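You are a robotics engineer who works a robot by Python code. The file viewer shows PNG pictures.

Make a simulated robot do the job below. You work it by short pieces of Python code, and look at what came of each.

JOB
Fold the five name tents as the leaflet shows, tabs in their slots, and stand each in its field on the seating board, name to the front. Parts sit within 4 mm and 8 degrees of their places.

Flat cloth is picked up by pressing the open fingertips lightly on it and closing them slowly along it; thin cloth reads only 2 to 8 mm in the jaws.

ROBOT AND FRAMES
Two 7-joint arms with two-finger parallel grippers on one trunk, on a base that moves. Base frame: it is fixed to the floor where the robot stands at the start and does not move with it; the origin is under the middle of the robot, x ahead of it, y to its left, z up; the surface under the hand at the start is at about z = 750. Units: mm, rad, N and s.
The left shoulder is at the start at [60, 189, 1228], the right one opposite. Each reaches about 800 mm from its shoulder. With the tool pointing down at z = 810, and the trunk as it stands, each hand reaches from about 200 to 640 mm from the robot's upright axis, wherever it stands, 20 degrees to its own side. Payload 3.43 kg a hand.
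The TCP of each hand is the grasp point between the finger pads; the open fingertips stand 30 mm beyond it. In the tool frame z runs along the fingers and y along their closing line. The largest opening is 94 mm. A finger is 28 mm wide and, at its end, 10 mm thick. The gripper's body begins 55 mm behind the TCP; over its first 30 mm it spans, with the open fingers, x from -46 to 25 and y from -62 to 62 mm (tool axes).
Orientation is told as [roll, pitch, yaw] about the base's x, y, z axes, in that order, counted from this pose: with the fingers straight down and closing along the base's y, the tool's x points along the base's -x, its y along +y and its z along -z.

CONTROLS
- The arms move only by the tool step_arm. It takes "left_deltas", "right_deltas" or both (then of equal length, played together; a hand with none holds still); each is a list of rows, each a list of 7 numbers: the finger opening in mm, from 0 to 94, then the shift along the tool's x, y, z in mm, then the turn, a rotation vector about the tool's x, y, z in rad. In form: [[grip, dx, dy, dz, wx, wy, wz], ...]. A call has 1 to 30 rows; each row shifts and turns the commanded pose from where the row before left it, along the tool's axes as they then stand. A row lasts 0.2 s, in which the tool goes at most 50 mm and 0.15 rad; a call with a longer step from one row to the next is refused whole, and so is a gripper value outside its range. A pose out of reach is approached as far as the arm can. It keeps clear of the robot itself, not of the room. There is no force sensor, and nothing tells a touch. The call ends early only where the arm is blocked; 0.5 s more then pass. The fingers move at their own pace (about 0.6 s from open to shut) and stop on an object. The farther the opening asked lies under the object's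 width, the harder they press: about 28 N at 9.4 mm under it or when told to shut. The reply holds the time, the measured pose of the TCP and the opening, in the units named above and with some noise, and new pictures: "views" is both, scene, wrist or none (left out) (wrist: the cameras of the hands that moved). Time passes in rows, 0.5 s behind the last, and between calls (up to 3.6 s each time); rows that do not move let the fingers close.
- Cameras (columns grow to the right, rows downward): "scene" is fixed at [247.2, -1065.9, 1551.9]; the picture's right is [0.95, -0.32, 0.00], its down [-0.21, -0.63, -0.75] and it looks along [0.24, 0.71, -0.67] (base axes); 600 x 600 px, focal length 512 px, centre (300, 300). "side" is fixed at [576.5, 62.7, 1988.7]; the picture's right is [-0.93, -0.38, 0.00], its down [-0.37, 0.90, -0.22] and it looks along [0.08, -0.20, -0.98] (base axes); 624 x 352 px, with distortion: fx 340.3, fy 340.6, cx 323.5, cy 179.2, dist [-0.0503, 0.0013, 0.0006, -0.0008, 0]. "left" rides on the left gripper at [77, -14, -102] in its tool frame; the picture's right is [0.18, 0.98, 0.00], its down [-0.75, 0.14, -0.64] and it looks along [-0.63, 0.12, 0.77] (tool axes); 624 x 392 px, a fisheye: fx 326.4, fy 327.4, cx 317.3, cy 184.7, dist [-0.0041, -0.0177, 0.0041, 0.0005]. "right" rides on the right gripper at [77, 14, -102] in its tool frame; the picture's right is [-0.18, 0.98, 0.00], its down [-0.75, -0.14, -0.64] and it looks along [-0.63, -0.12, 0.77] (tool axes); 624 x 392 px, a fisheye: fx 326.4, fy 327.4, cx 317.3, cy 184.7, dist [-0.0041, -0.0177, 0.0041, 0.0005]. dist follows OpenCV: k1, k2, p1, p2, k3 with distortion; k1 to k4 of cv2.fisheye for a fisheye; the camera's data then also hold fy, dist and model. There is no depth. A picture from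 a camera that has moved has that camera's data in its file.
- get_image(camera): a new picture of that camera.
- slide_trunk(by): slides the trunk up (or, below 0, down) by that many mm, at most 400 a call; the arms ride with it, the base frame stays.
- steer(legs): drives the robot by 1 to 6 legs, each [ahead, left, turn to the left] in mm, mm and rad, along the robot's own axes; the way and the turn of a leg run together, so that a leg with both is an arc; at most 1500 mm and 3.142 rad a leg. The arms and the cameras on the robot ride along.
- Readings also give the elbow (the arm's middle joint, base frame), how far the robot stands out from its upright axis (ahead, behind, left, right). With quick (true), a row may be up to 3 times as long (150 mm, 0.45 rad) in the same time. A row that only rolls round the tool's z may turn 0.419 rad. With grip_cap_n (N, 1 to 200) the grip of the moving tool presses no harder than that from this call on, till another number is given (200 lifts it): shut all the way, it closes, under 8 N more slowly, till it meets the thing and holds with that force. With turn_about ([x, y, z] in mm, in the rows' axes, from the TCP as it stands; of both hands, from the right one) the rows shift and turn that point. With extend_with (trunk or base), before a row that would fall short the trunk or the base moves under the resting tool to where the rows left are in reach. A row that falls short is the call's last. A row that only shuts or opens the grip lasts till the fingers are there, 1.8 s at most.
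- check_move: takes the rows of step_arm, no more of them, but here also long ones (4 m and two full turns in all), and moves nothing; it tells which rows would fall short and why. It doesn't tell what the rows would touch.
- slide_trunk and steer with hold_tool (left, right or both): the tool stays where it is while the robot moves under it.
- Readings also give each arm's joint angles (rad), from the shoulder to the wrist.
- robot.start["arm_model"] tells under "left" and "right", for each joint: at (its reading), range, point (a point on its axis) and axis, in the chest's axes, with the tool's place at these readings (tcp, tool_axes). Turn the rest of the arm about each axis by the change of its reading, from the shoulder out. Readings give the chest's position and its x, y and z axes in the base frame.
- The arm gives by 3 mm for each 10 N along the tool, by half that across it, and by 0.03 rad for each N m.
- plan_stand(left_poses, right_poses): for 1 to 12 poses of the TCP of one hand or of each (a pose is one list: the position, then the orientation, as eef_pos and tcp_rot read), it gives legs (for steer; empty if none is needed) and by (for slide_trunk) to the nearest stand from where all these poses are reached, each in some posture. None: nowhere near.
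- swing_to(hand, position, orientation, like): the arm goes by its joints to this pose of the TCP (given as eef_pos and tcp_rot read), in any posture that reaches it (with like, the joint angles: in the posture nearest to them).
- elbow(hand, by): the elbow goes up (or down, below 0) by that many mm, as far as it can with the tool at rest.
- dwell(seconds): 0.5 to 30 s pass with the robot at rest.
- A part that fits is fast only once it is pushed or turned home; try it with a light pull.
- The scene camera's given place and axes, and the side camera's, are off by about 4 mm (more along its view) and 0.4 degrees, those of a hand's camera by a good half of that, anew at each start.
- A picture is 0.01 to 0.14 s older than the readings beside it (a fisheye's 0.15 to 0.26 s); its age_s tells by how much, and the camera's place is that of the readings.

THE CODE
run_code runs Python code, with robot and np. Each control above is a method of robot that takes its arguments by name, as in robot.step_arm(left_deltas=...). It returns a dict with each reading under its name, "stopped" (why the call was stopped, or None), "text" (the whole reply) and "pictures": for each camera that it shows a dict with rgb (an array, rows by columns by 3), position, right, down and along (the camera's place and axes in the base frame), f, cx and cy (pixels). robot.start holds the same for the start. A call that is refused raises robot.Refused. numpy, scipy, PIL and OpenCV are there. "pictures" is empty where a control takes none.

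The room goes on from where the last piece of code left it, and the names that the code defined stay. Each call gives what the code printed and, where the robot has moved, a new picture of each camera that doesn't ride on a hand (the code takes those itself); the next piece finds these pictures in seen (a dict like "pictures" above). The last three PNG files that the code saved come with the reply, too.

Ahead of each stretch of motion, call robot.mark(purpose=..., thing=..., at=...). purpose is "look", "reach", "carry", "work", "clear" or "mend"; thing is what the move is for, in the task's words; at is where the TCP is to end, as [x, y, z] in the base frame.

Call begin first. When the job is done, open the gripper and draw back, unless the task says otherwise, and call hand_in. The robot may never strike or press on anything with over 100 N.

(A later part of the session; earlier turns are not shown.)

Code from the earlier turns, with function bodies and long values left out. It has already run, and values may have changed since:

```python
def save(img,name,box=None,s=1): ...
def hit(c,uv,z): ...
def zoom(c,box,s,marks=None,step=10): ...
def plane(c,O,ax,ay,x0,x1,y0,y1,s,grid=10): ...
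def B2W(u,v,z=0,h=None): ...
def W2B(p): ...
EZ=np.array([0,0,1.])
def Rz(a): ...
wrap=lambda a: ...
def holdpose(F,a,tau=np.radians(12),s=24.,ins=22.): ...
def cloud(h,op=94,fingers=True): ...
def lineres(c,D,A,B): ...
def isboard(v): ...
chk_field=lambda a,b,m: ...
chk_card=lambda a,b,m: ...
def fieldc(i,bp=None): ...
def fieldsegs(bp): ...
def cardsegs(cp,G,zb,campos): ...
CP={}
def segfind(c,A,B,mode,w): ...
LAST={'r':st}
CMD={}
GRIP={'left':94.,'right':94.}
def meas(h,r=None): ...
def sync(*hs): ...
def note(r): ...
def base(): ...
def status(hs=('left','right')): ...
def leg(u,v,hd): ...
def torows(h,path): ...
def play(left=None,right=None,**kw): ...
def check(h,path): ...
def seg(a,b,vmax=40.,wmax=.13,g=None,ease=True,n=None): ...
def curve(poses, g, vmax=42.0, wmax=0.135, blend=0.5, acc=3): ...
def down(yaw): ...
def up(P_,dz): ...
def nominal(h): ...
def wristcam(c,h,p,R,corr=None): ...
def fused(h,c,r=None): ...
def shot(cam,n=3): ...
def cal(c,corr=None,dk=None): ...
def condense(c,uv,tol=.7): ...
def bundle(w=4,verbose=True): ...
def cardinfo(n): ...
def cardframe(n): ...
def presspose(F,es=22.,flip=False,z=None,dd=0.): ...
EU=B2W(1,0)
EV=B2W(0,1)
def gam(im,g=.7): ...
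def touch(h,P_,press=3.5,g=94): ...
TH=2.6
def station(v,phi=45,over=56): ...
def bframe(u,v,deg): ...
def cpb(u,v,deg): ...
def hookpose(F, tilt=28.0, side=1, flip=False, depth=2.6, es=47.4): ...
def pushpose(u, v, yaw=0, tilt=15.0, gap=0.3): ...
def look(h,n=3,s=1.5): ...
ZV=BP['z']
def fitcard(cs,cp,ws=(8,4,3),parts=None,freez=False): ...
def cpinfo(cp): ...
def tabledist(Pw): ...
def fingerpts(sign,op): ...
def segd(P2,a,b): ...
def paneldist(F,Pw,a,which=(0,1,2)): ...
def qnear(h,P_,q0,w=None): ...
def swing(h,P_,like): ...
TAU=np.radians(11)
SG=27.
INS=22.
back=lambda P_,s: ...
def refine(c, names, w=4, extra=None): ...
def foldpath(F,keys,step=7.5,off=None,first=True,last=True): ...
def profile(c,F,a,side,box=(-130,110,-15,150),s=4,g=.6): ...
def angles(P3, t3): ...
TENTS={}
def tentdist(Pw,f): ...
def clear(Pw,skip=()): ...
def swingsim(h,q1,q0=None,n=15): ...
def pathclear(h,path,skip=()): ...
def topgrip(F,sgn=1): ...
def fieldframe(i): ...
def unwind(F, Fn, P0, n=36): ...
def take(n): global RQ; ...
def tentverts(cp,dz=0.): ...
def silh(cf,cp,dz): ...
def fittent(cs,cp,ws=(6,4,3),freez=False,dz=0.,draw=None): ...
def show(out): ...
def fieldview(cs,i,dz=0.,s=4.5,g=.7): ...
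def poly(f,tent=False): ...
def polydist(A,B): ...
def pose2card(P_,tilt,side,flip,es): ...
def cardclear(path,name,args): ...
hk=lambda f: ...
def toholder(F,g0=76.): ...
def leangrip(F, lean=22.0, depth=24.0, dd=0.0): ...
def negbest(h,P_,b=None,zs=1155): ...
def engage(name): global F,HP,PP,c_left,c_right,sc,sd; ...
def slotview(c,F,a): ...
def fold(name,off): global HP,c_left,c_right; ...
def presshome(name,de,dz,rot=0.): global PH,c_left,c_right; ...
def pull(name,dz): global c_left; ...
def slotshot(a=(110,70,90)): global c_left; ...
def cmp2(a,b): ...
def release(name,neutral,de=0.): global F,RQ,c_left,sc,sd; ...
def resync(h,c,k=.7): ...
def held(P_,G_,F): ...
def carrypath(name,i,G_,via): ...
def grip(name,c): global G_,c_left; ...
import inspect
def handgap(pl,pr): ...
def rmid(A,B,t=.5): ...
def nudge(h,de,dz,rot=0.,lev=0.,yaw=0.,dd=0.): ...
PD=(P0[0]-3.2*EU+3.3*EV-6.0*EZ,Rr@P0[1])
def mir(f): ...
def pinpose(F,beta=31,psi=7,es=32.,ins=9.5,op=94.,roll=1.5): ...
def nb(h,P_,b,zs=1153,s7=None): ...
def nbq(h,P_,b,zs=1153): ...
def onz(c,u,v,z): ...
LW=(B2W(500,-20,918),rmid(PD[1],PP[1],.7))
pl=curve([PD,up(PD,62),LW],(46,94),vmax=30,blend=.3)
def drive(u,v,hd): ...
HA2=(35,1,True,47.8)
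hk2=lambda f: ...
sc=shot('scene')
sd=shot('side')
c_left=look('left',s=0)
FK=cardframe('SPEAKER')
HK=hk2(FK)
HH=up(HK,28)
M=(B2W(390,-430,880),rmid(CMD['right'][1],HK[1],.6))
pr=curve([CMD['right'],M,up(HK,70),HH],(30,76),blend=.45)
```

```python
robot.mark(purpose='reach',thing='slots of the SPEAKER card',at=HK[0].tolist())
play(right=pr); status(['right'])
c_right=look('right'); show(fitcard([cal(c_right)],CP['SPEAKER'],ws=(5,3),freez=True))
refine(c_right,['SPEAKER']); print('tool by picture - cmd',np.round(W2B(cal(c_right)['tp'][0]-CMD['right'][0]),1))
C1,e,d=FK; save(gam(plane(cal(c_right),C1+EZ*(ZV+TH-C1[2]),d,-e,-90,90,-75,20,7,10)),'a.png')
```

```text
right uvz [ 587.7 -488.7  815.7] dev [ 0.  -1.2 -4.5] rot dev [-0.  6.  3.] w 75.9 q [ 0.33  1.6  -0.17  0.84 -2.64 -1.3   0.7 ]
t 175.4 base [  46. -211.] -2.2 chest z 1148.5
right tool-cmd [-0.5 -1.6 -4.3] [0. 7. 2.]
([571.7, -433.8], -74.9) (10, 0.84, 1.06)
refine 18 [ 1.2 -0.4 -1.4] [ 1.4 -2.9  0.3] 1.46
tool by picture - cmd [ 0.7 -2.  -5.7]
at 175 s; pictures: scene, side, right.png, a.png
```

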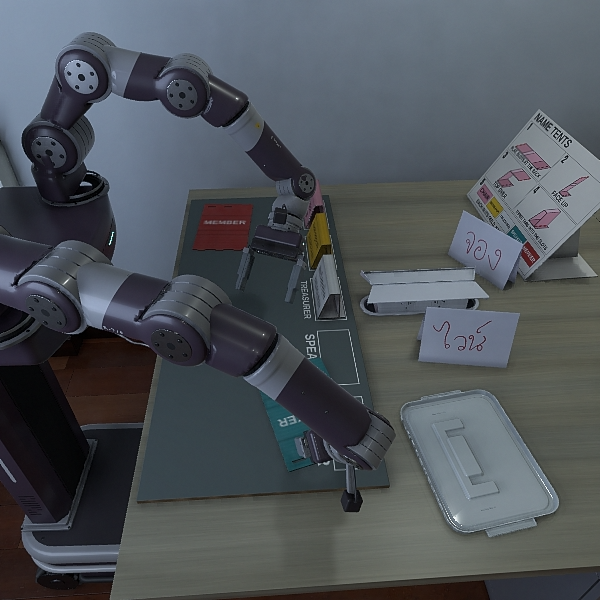

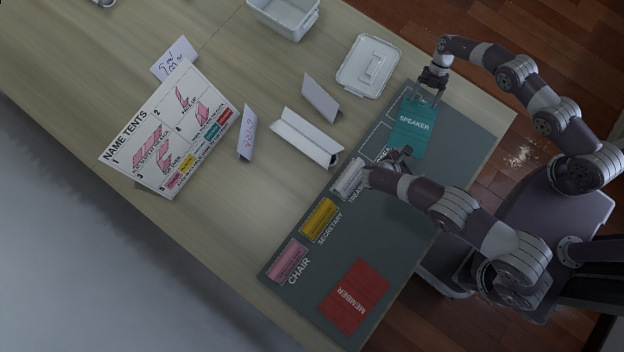

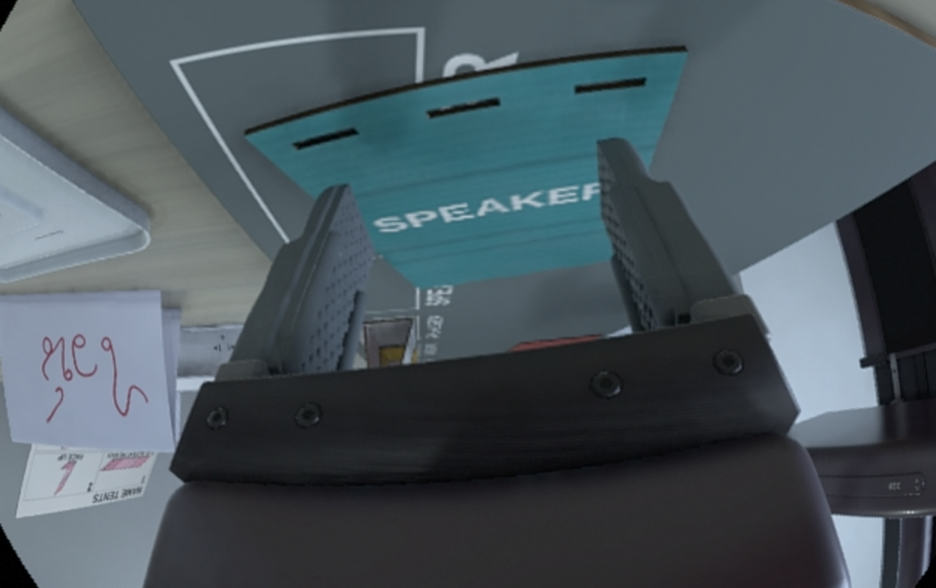

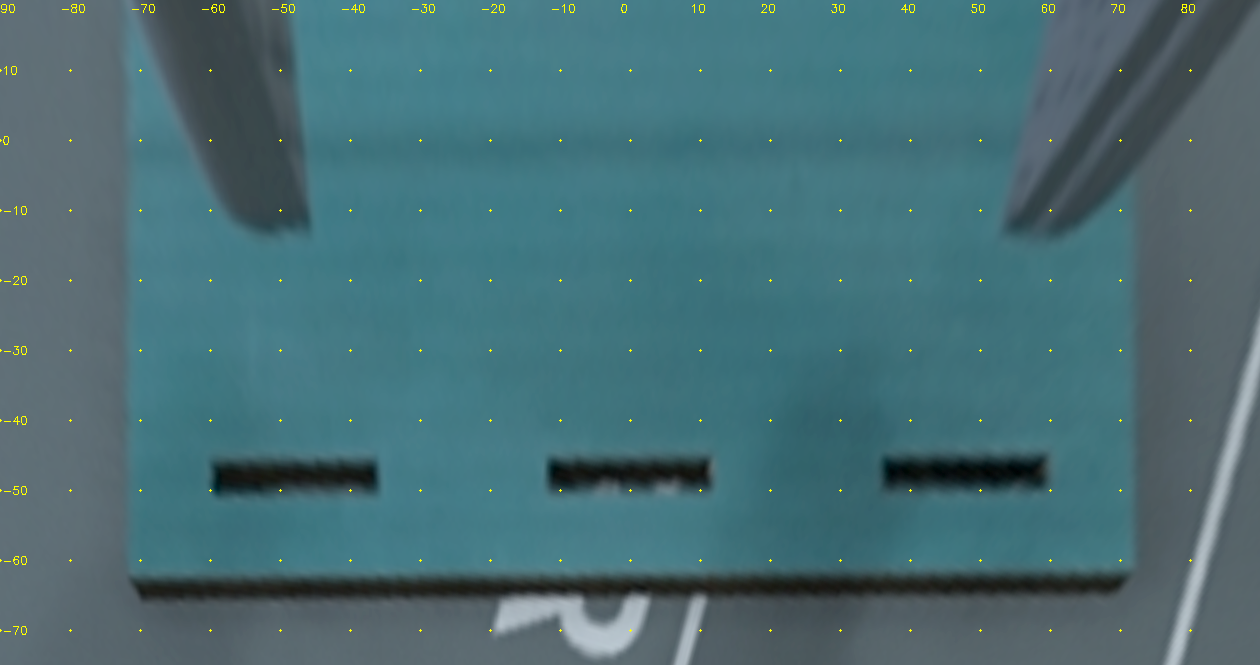

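```python
resync('right',c_right,.8)
play(right=curve([CMD['right'],HK],76.,vmax=10)); status(['right']); c_right=look('right')
FS=bframe(338,-362,-43)
keys=[FK,bframe(450,-405,-62),FS]
path=curve([hk2(f) for f in keys],76.,vmax=28,wmax=.1,blend=.5)
path=[(p-EZ*2.8*min(1,(i+1)/(len(path)*.7)),R,g) for i,(p,R,g) in enumerate(path)]
cardclear(path,'SPEAKER',HA2); print(len(path),check('right',path),handgap([CMD['left']+(94.,)],path))
```

```text
right uvz [ 586.1 -487.   795.3] dev [-1.6  0.5  3.1] rot dev [1. 2. 2.] w 75.8 q [ 0.33  1.68 -0.18  0.76 -2.64 -1.31  0.7 ]
t 176.8 base [  46. -211.] -2.2 chest z 1149.7
right tool-cmd [-1.2  0.1  2.9] [0. 3. 1.]
   MEMBER 341   SECRETARY 292   CHAIR 473   TREASURER 112  lowest base corner u 288
11 every row is in reach [239. 228. 211. 196. 183. 172. 163. 158. 156. 157. 156.]
at 177 s; pictures: scene, side, right.png
```

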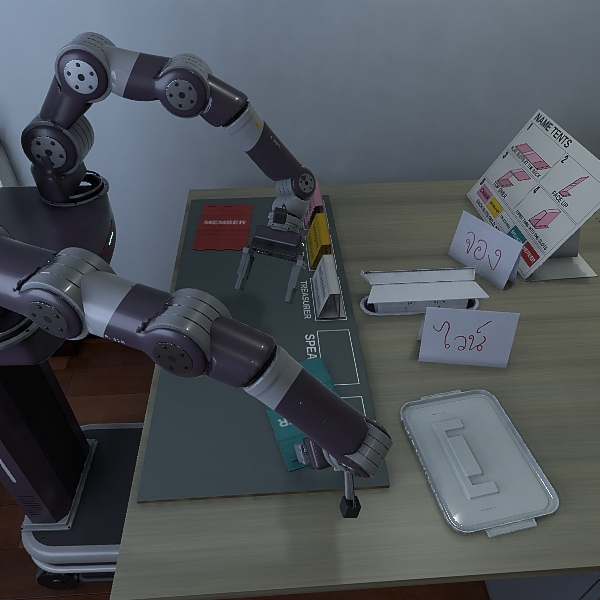

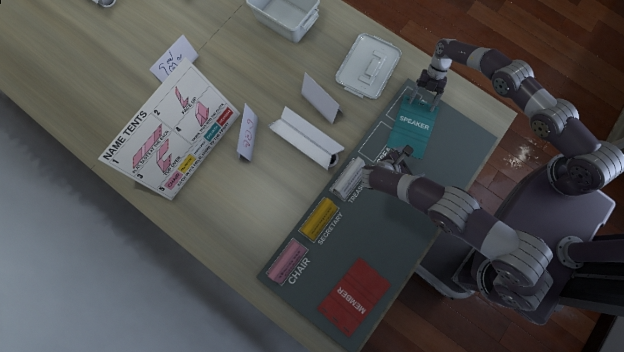

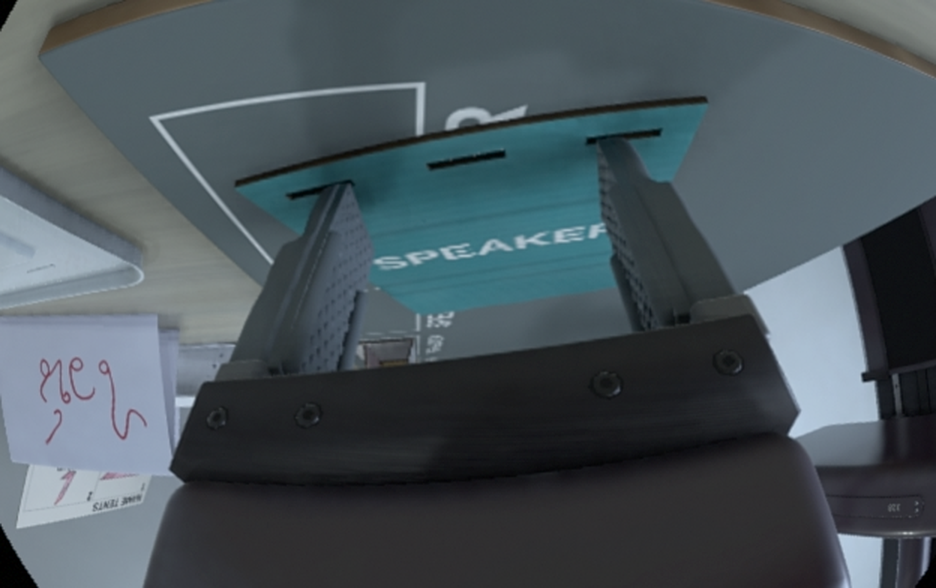

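```python
keys=[FK,bframe(450,-405,-62),bframe(336,-362,-42)]
path=curve([hk2(f) for f in keys],76.,vmax=28,wmax=.1,blend=.5)
path=[up(HK,-2.2)+(76.,)]+[(p-EZ*(2.2+1.6*min(1,(i+1)/(len(path)*.7))),R,g) for i,(p,R,g) in enumerate(path)]
robot.mark(purpose='carry',thing='SPEAKER card to the folding place at the table edge',at=path[-1][0].tolist())
play(right=path); status()
c_right=look('right'); c_left=look('left'); sc=shot('scene'); sd=shot('side')
cp=cpb(338,-362,-43)
for c in (c_right,c_left,sc,sd): show(fitcard([cal(c)],cp))
```

```text
STOPPED stopped in row 11 (right hand): the arm was blocked; the commanded pose is now the measured one
time: 179.4
left_eef_pos: [433.2, -312.2, 917.9]
left_tcp_rot: [0.025, 0.862, 0.916]
left_width: 93.9
left_joint angles: [-0.021, 0.627, 0.922, 0.941, -2.29, -1.215, -2.475]
left_elbow: [347.4, -133.5, 1248.5]
right_eef_pos: [298.5, -513.2, 793.6]
right_tcp_rot: [-0.016, -0.614, 2.001]
right_width: 75.9
right_joint angles: [0.243, 1.155, 0.168, 1.6, -2.646, -0.798, 0.157]
right_elbow: [261.1, -575.8, 1217.3]
right joints allow a turn about the tool's z of: [2.793, -3.142]
trunk travel left (down, up): [-722.0, 268.0]
robot x, y, heading: [-8.7, -216.3, -0.293]
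stands out: [565.0, 239.0, 265.0, 346.0]
chest position: [-2.9, -219.4, 1149.4]
chest axes: [[0.9578, -0.2876, -0.0023], [0.2876, 0.9578, 0.0004], [0.0021, -0.0011, 1.0]]
stopped in row 11 (right hand): the arm was blocked; the commanded pose is now the measured one
left uvz [ 498.  -192.7  917.9] dev [-1.   0.7 -0.1] rot dev [-3. -2.  4.] w 93.9 q [-0.02  0.63  0.92  0.94 -2.29 -1.22 -2.48]
right uvz [ 418.4 -421.2  793.6] dev [ 42.6 -23.4   5.2] rot dev [  11.   -7. -161.] w 75.9 q [ 0.24  1.16  0.17  1.6  -2.65 -0.8   0.16]
t 179.4 base [  46. -211.] -2.2 chest z 1149.4
right tool-cmd [ 42.8 -23.8   5.1] [  12.   -7. -162.]
left tool-cmd [0.1 0.1 0.4] [-3. -2.  3.]
([327.7, -363.0], -50.5) (5, 1.62, 0.0)
([336.9, -360.6], -52.4) (3, 0.77, 0.0)
([334.5, -359.4], -53.4) (5, 1.55, 0.0)
([347.3, -334.3], -40.6) (7, 1.63, 0.0)
at 179 s; pictures: scene, side, right.png, left.png
```

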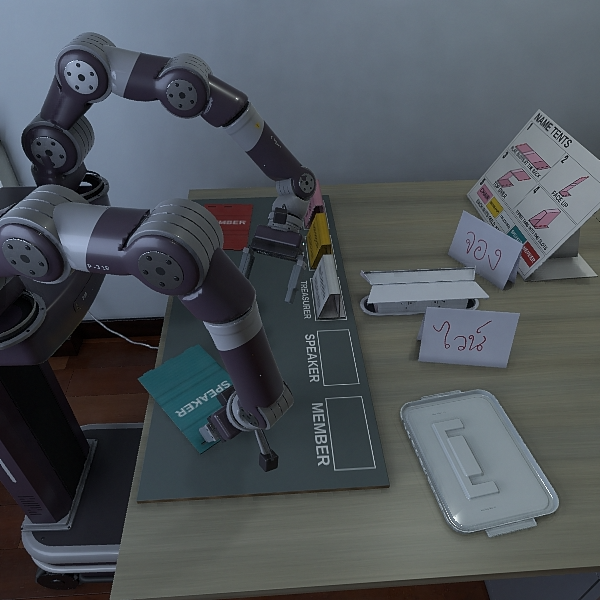

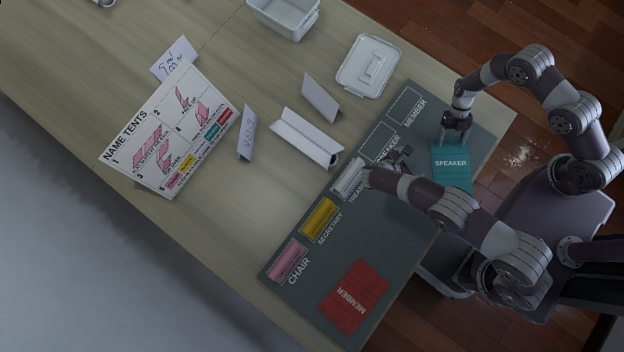

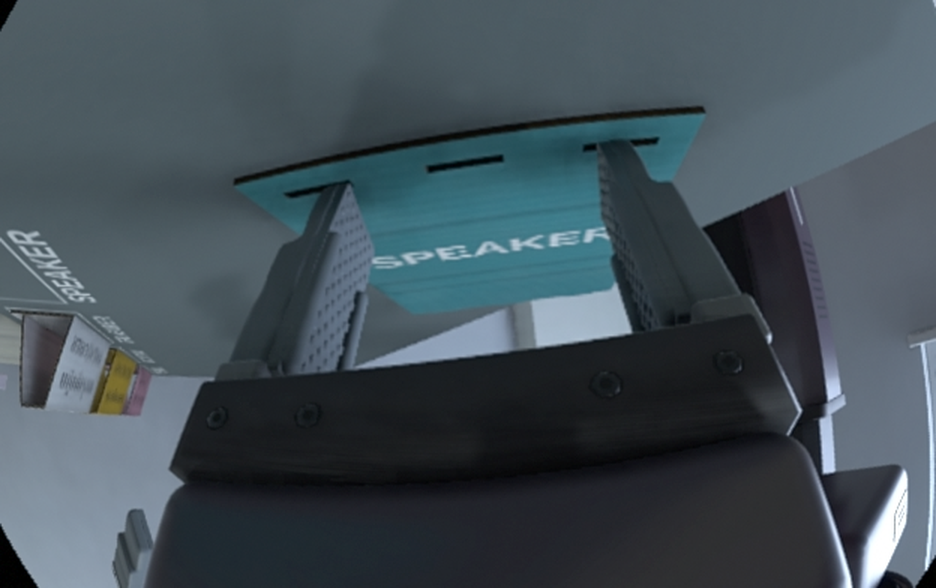

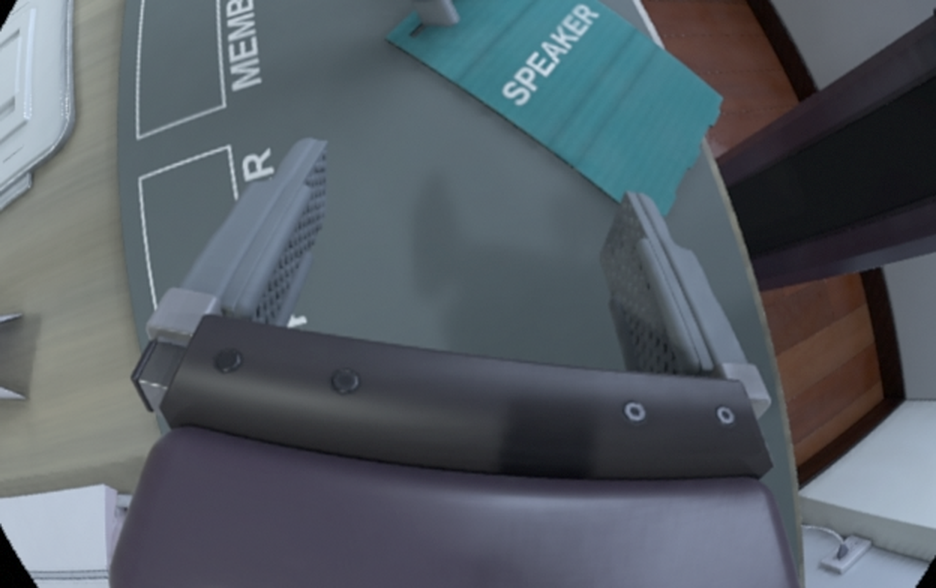

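```python
CMD['right']=c_right['tool']; GRIP['right']=76.
f=pose2card(CMD['right'],*HA2); cp=np.r_[f[0][:2],np.arctan2(f[1][1],f[1][0])]; print(cpinfo(cp))
for c in (c_right,c_left,sc,sd): show(fitcard([cal(c)],cp))
cp=show(fitcard([cal(c) for c in (c_left,sc,sd)],cp)); CP['SPEAKER']=cp
show(fitcard([cal(c_right)],cp,ws=(4,3),freez=True))
print(np.round(W2B(CMD['right'][0]),1),np.round(W2B(hk2(cardframe('SPEAKER'))[0]),1))
save(gam(zoom(c_right,(140,50,490,170),4)),'a.png')
```

```text
([386.0, -379.0], -52.3)
([386.1, -376.9], -52.0) (8, 1.16, 0.0)
([387.2, -378.6], -52.4) (7, 0.3, 0.0)
([387.1, -377.4], -52.4) (7, 0.68, 0.0)
([386.3, -377.8], -51.9) (7, 0.29, 0.0)
([387.1, -378.3], -52.5) (21, 0.64, 0.0)
([385.2, -375.5], -52.3) (9, 0.97, -0.76)
[ 418.6 -421.6  793.5] [ 419.7 -420.8  792.2]
at 179 s; pictures: a.png
```

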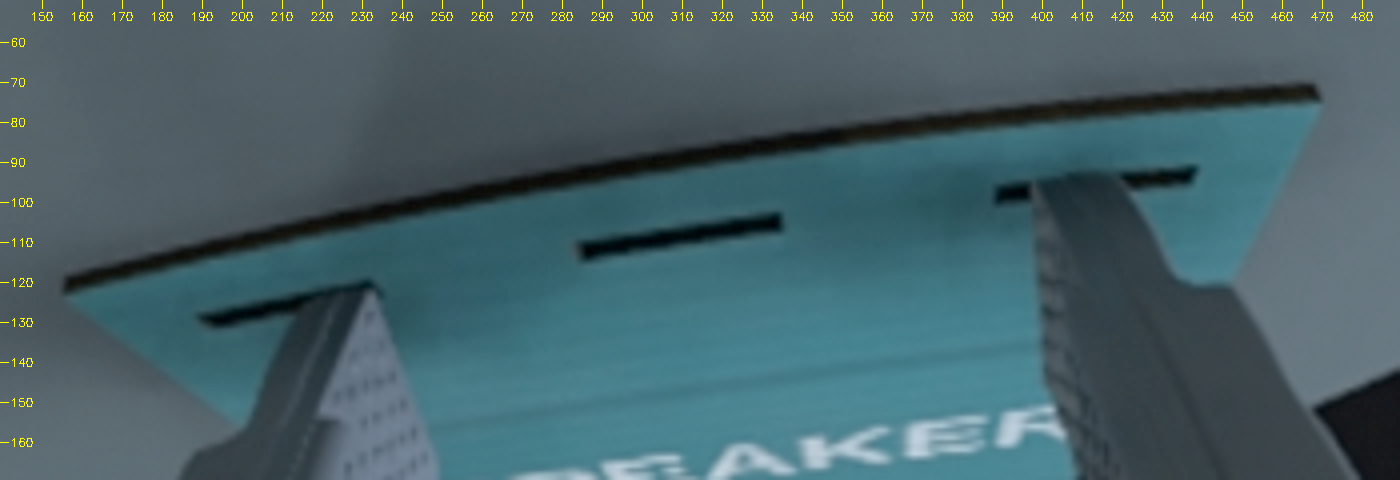

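```python
T_=hk2(bframe(336,-362,-42.5)); T_=(np.r_[T_[0][:2],CMD['right'][0][2]-.9],T_[1])
path=curve([up(CMD['right'],-.7),T_],76.,vmax=15,wmax=.06)
robot.mark(purpose='carry',thing='SPEAKER card to the folding place at the table edge',at=path[-1][0].tolist())
r=play(right=path); status(['right'])
c_right=look('right'); c_left=look('left',s=0); sc=shot('scene'); sd=shot('side')
cp=cpb(338,-362,-43)
for c in (c_right,c_left,sc,sd): show(fitcard([cal(c)],cp))
```

```text
right uvz [ 375.5 -399.2  795.3] dev [ 0.  -1.1  2.7] rot dev [-4. -8. -1.] w 75.8 q [ 0.16  1.08  0.24  1.73 -2.66 -0.69  0.07]
t 180.9 base [  46. -212.] -2.2 chest z 1149.7
right tool-cmd [ 0.7 -0.7  2. ] [-4. -8. -1.]
left tool-cmd [0.1 0.2 0.4] [-2. -2.  3.]
([338.9, -359.1], -44.7) (9, 1.84, 0.0)
([341.8, -360.2], -45.4) (5, 0.09, 0.0)
([341.0, -359.2], -45.6) (7, 1.1, 0.0)
([339.9, -359.3], -45.1) (8, 0.7, 0.0)
at 181 s; pictures: scene, side, right.png
```

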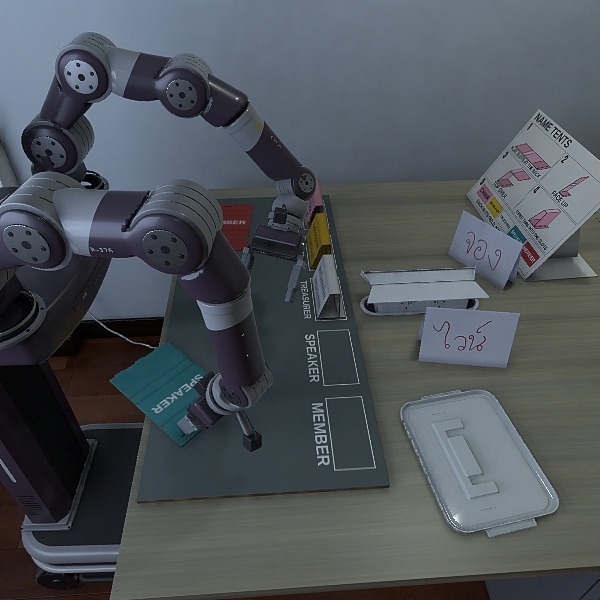

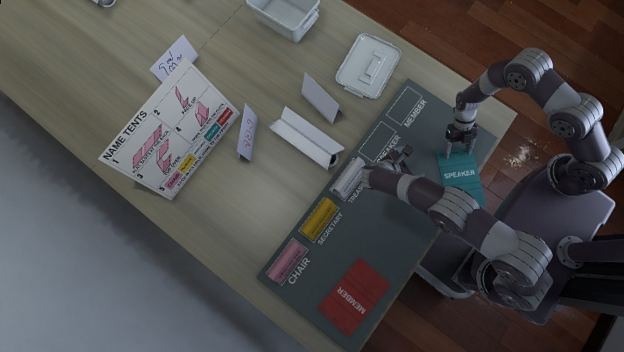

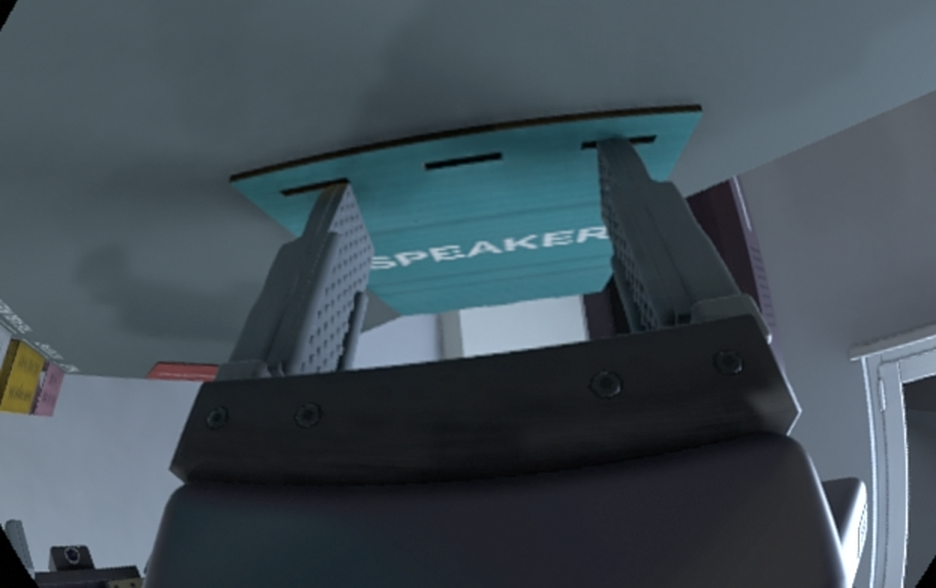

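```python
CP['SPEAKER']=show(fitcard([cal(c) for c in (c_left,sc,sd)],cpb(341,-359.7,-45.3),ws=(4,3)))
F=cardframe('SPEAKER'); HP=holdpose(F,(0,0,0),TAU,SG,INS); PP=pinpose(F)
print('table clearance',tabledist(cloud('right',30)@HP[1].T+HP[0]),'pin',[round(tentdist(cloud('left')@PP[1].T+PP[0],f)) for f in TENTS.values()])
pr=toholder(F); print(len(pr),pathclear('right',pr))
pl=curve([CMD['left'],up(back(PP,20),62),up(PP,40)],94,vmax=20)
pl=[CMD['left']+(94.,)]*max(0,len(pr)-len(pl))+pl
hg=handgap(pl,pr); print(len(pl),hg,pathclear('left',pl))
t=robot.check_move(left_deltas=torows('left',pl),right_deltas=torows('right',pr+[pr[-1]]*(len(pl)-len(pr))))['text']; print(t)
assert 'every' in t and hg.min()>80 and pathclear('left',pl).min()>35 and tabledist(cloud('right',30)@HP[1].T+HP[0])>12
robot.mark(purpose='reach',thing='hold down the base and take the back panel of SPEAKER',at=HP[0].tolist())
play(pl,pr); status()
c_left=look('left'); c_right=look('right'); sc=shot('scene'); sd=shot('side')
for c in (c_left,sc,sd): show(fitcard([cal(c)],CP['SPEAKER'],ws=(5,3)))
```

```text
([341.5, -360.0], -45.6) (19, 1.1, 0.0)
table clearance 20.722057284495435 pin [205, 385, 47]
15 [14. 40. 51. 57. 63. 70. 78. 84. 82. 80. 80. 83. 84. 81. 80.]
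15 [151. 151. 169. 185. 193. 185. 179. 172. 163. 158. 159. 166. 177. 183. 186.] [86. 86. 86. 85. 85. 89. 94. 98. 96. 90. 83. 75. 60. 48. 42.]
every row is in reach
left uvz [ 459.  -357.1  831.5] dev [-0.9 -0.2  0.1] rot dev [-3. -2.  3.] w 93.9 q [-0.36  1.21  0.68  0.57 -2.1  -1.31 -2.49]
right uvz [ 181.5 -362.4  855.8] dev [ 0.8 -0.  -0.5] rot dev [-0. -2.  0.] w 30.4 q [ 1.84  1.23  0.87  1.69 -2.77 -0.95 -1.8 ]
t 184.3 base [  46. -211.] -2.2 chest z 1150.0
left tool-cmd [ 0.5 -0.3 -0.7] [-2. -1.  2.]
right tool-cmd [ 0.6  0.4 -0.4] [-1. -1.  0.]
([340.1, -359.1], -45.3) (9, 1.31, 0.0)
([339.8, -358.0], -45.3) (9, 0.35, 0.0)
([338.0, -358.0], -42.6) (9, 1.28, 0.0)
at 184 s; pictures: scene, side, left.png, right.png
```

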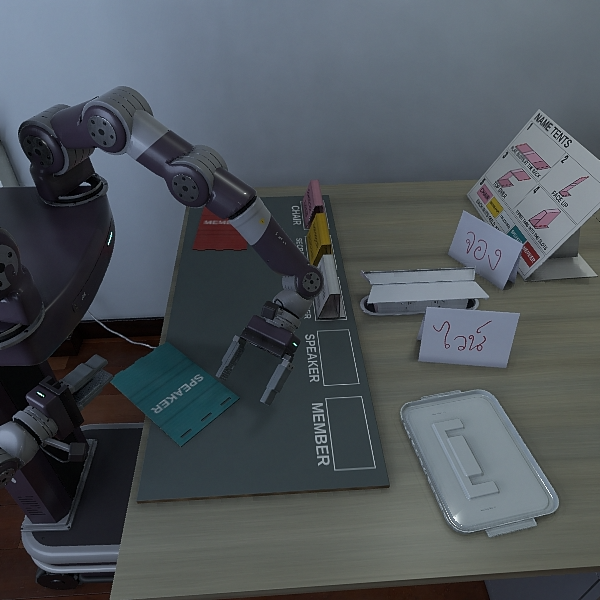

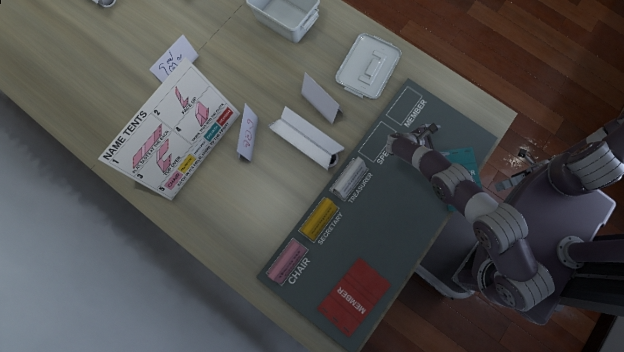

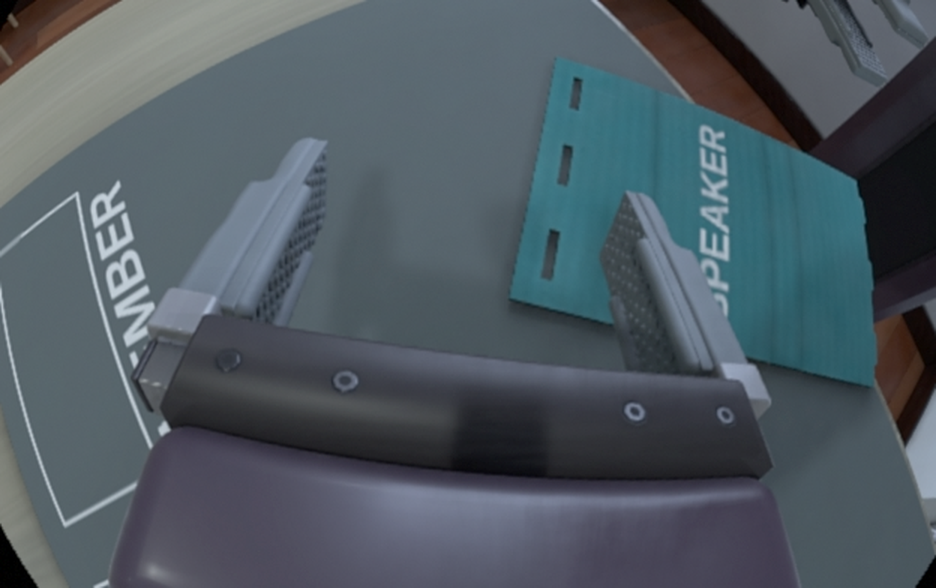

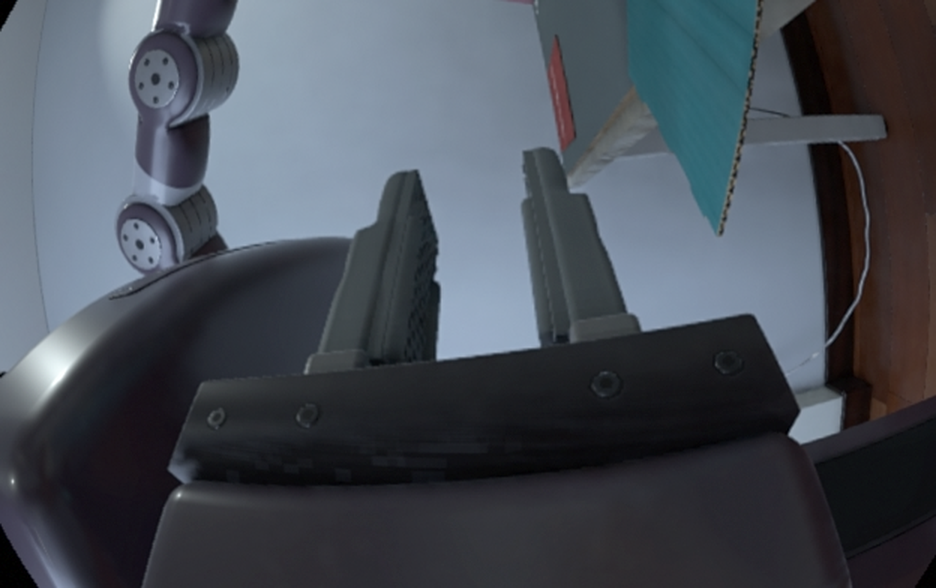

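```python
CP['SPEAKER']=show(fitcard([cal(c) for c in (c_left,sc)],CP['SPEAKER'],ws=(4,3)))
refine(c_left,['SPEAKER']); print('left by picture - cmd',np.round(W2B(cal(c_left)['tp'][0]-CMD['left'][0]),1))
resync('left',c_left,.5); resync('right',c_right,.5)
engage('SPEAKER')
```

```text
([339.9, -358.7], -45.2) (18, 1.07, 0.0)
refine 13 [-0.   0.7  0.2] [-0.9  0.9  1.3] 1.11
left by picture - cmd [ 0.5  0.4 -0.5]
pin hand clearance to tents [203, 383, 47]
[[-37.0, 86.0], [-37.0, 69.0], [-38.0, 44.0], [-38.0, 19.0], [-25.0, 0.0], [-8.0, -0.0], [0.0, 0.0]]
left uvz [ 457.5 -355.4  791.4] dev [-0.9 -0.6  3. ] rot dev [-0.  6.  4.] w 93.9 q [-0.36  1.38  0.6   0.48 -2.1  -1.3  -2.49]
right uvz [ 202.7 -331.2  759.4] dev [ 2.2 -0.7 -1.9] rot dev [-6. -2. -1.] w 18.3 q [ 1.72  1.62  0.83  1.34 -2.64 -0.98 -1.87]
t 187.0 base [  46. -211.] -2.2 chest z 1150.0
left tool-cmd [-0.7 -0.6  3.3] [1. 5. 4.]
right tool-cmd [ 1.2 -0.9 -1.8] [-5. -1.  0.]
(array([ 339.9, -358.7]), np.float64(-45.2))
([338.4, -359.2], -45.4) (26, 1.19, 0.0)
at 187 s; pictures: scene, side, left.png, a.png
```

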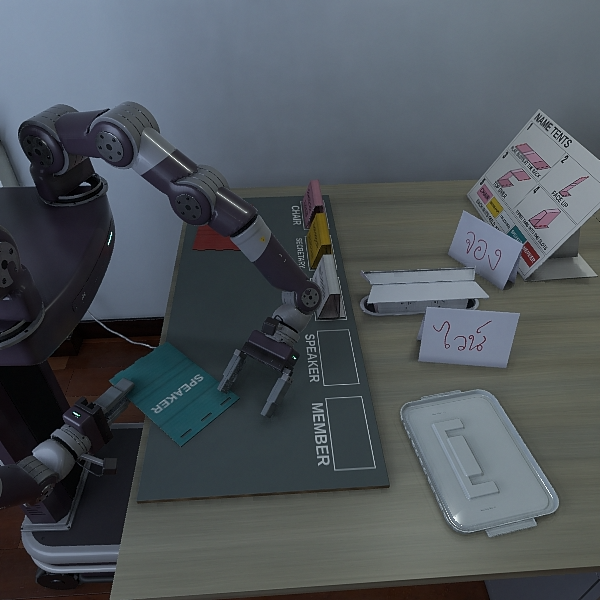

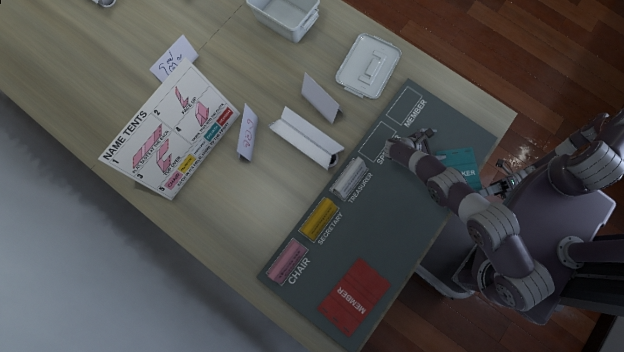

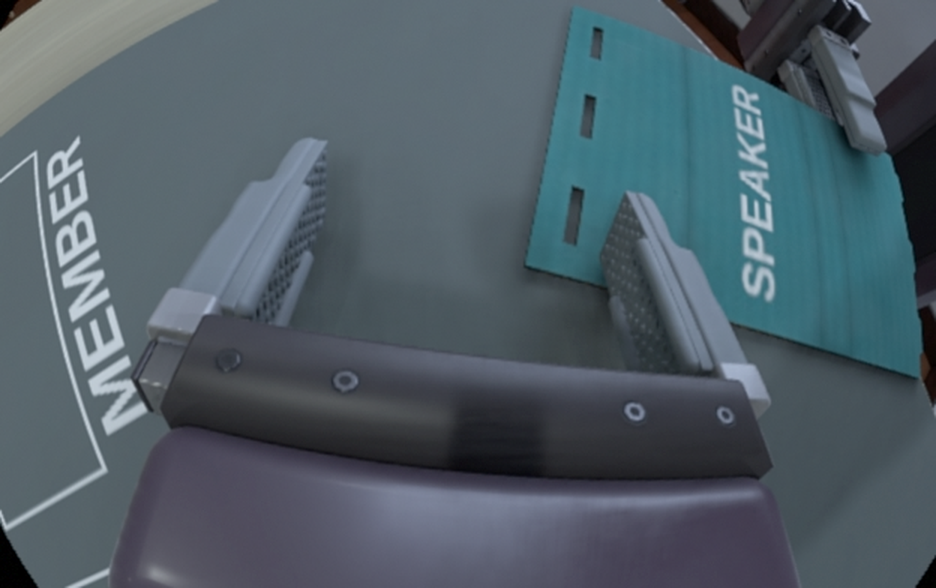

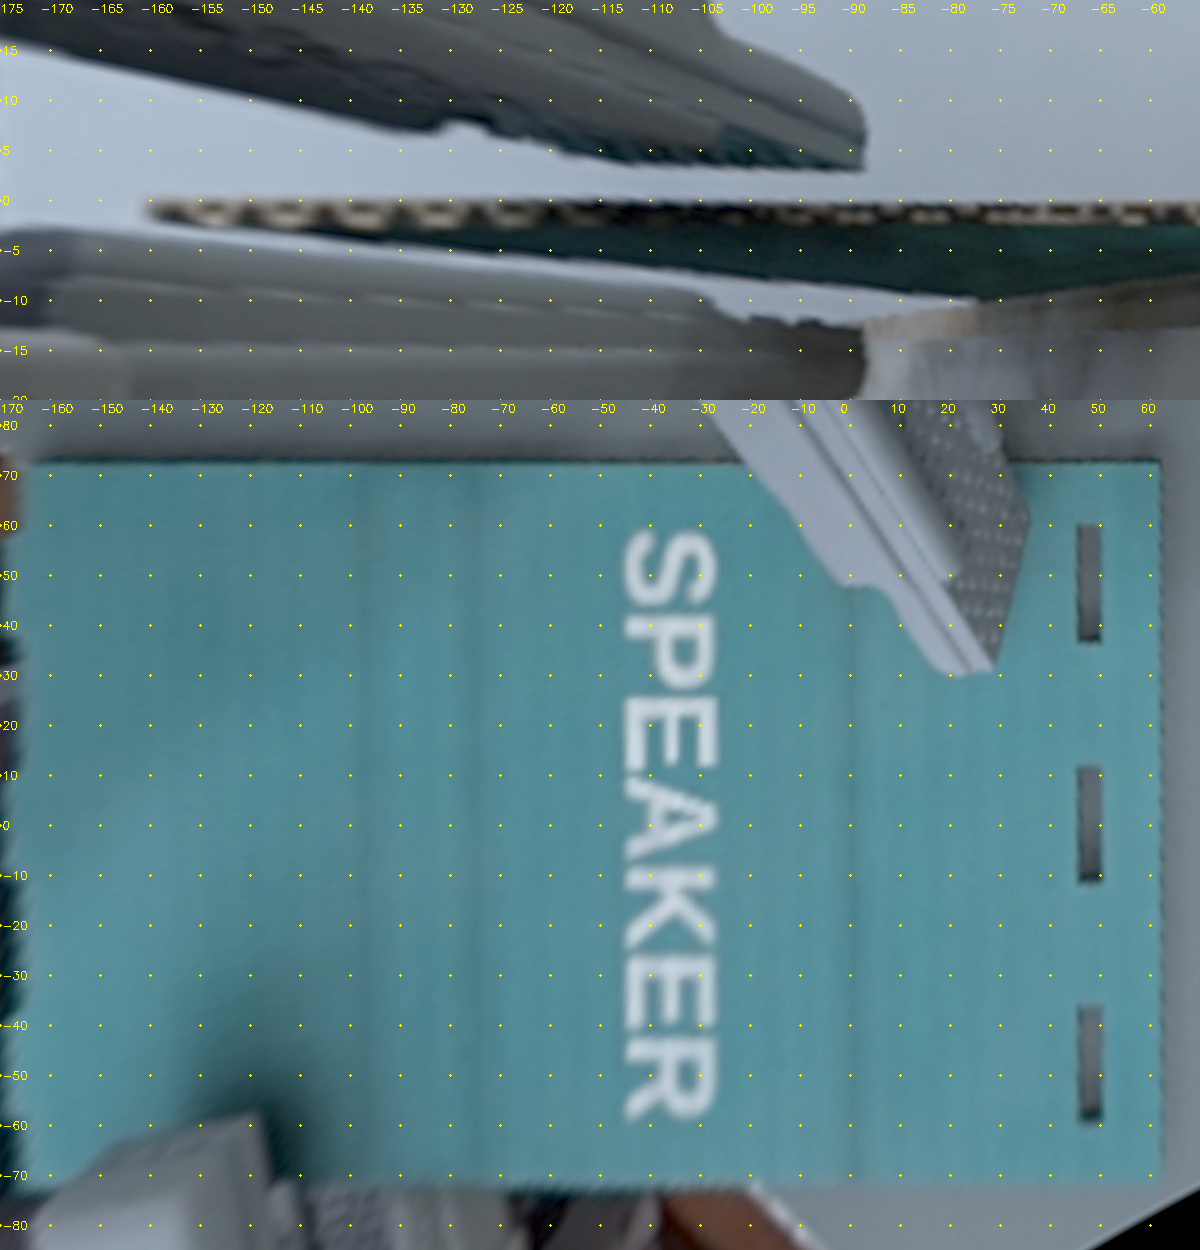

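```python
fold('SPEAKER',-0.8*EU-0.6*EV-0.6*EZ)
```

```text
39 every row is in reach
right uvz [ 201.8 -331.   761.4] dev [ 2.7 -0.4  0.1] rot dev [-4. -3.  3.] w 2.1 q [ 1.72  1.61  0.83  1.34 -2.64 -0.98 -1.87]
t 187.4 base [  46. -211.] -2.2 chest z 1150.1
left uvz [ 457.7 -355.5  791.9] dev [-0.7 -0.7  3.5] rot dev [0. 6. 4.] w 93.8 q [-0.36  1.38  0.6   0.49 -2.1  -1.3  -2.48]
right uvz [ 317.1 -449.6  818.1] dev [ 1.9 -1.1  0.8] rot dev [-2.  3.  7.] w 2.1 q [ 1.18  1.44  0.31  1.93 -1.84 -1.19  2.62]
t 196.2 base [  46. -211.] -2.2 chest z 1149.8
left tool-cmd [ 0.6 -1.2  3.5] [1. 7. 5.]
right tool-cmd [ 2.  -0.8  0.3] [-2.  4.  8.]
at 196 s; pictures: scene, side, left.png, right.png, a.png
```

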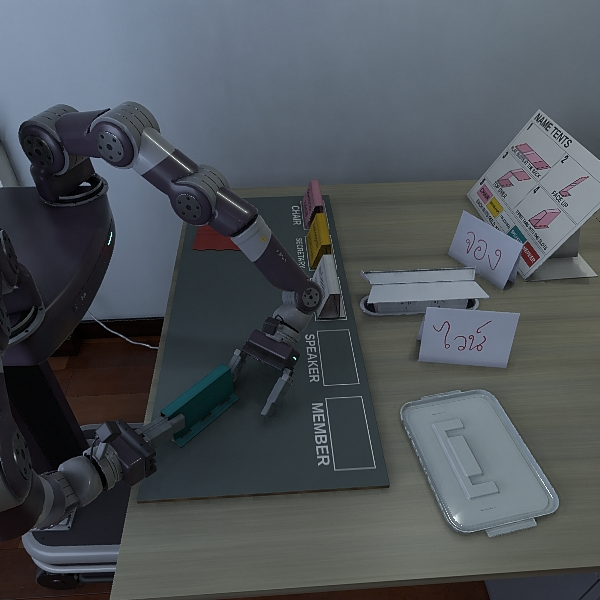

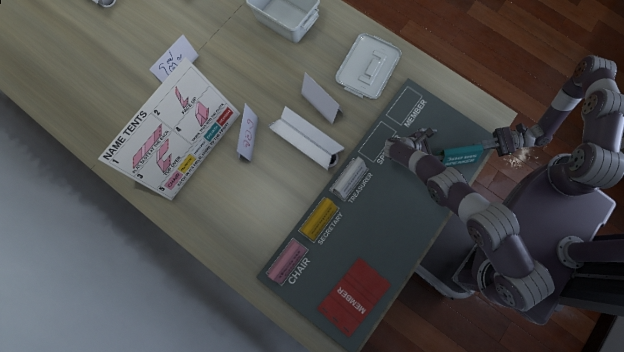

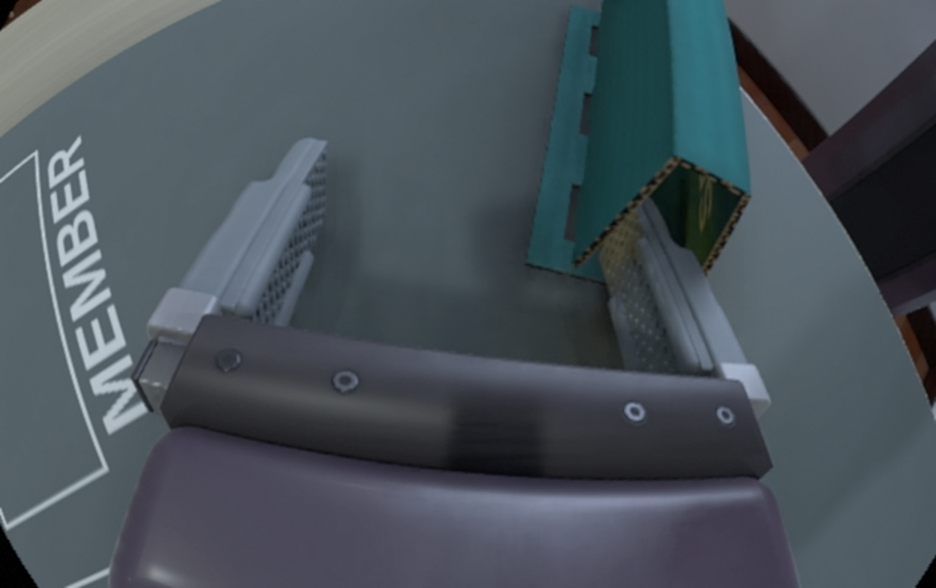

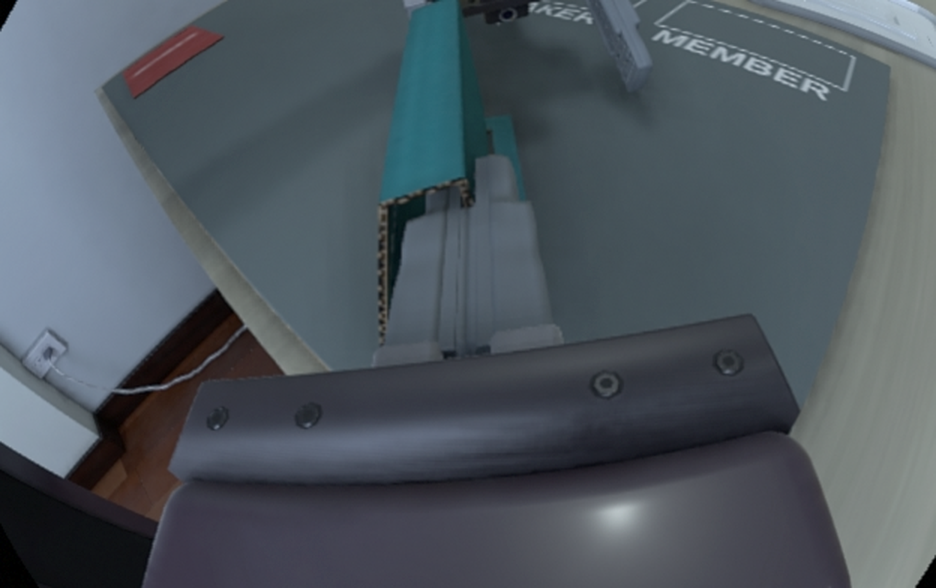

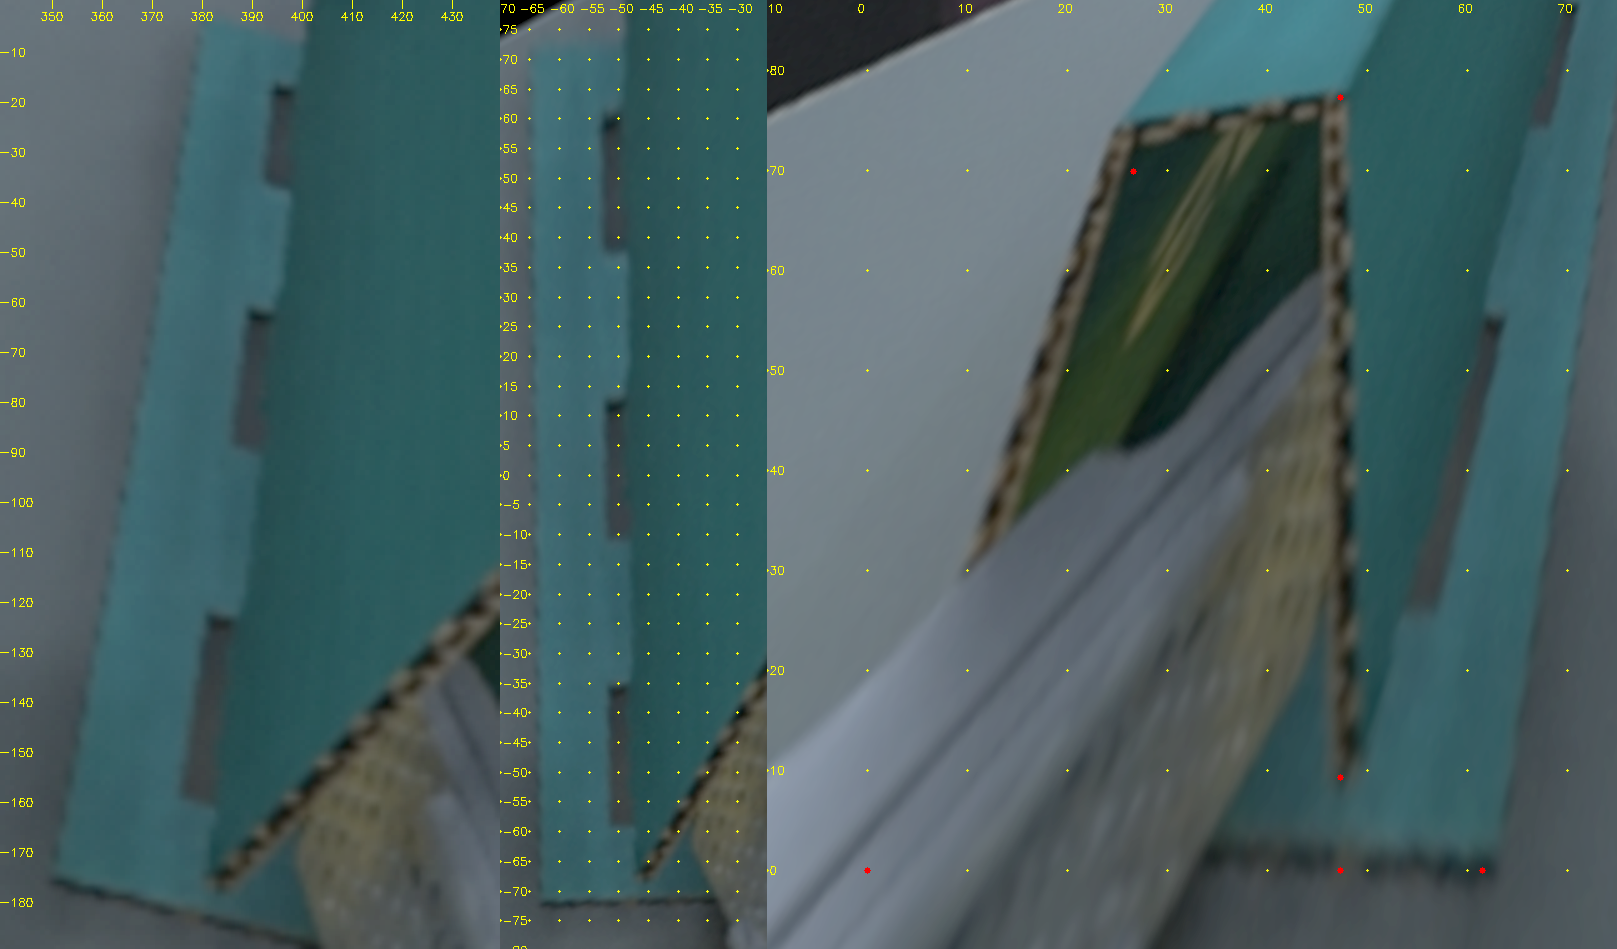

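```python
F0=F; F=(F0[0]+1.5*F0[1],F0[1],F0[2])
Pn=nudge('right',1.1,-2.0,rot=-.5)
robot.mark(purpose='work',thing='tabs of SPEAKER into the slots',at=up(Pn,-8)[0].tolist())
play(right=seg(CMD['right'],Pn,n=2,g=0.,ease=False)); status()
c_left=look('left',4,s=0); save(gam(slotview(c_left,F,(110,60,100)),.8),'a.png')
```

```text
left uvz [ 458.5 -355.5  790.6] dev [ 0.2 -0.7  2.2] rot dev [0. 6. 3.] w 93.9 q [-0.36  1.38  0.6   0.49 -2.1  -1.3  -2.49]
right uvz [ 316.3 -448.7  816.7] dev [0.7 0.3 1.4] rot dev [-4. -1.  5.] w 2.1 q [ 1.18  1.44  0.32  1.92 -1.84 -1.19  2.6 ]
t 196.7 base [  46. -211.] -2.2 chest z 1149.8
left tool-cmd [ 0.9 -1.2  2.6] [1. 7. 4.]
at 197 s; pictures: scene, side, a.png
```

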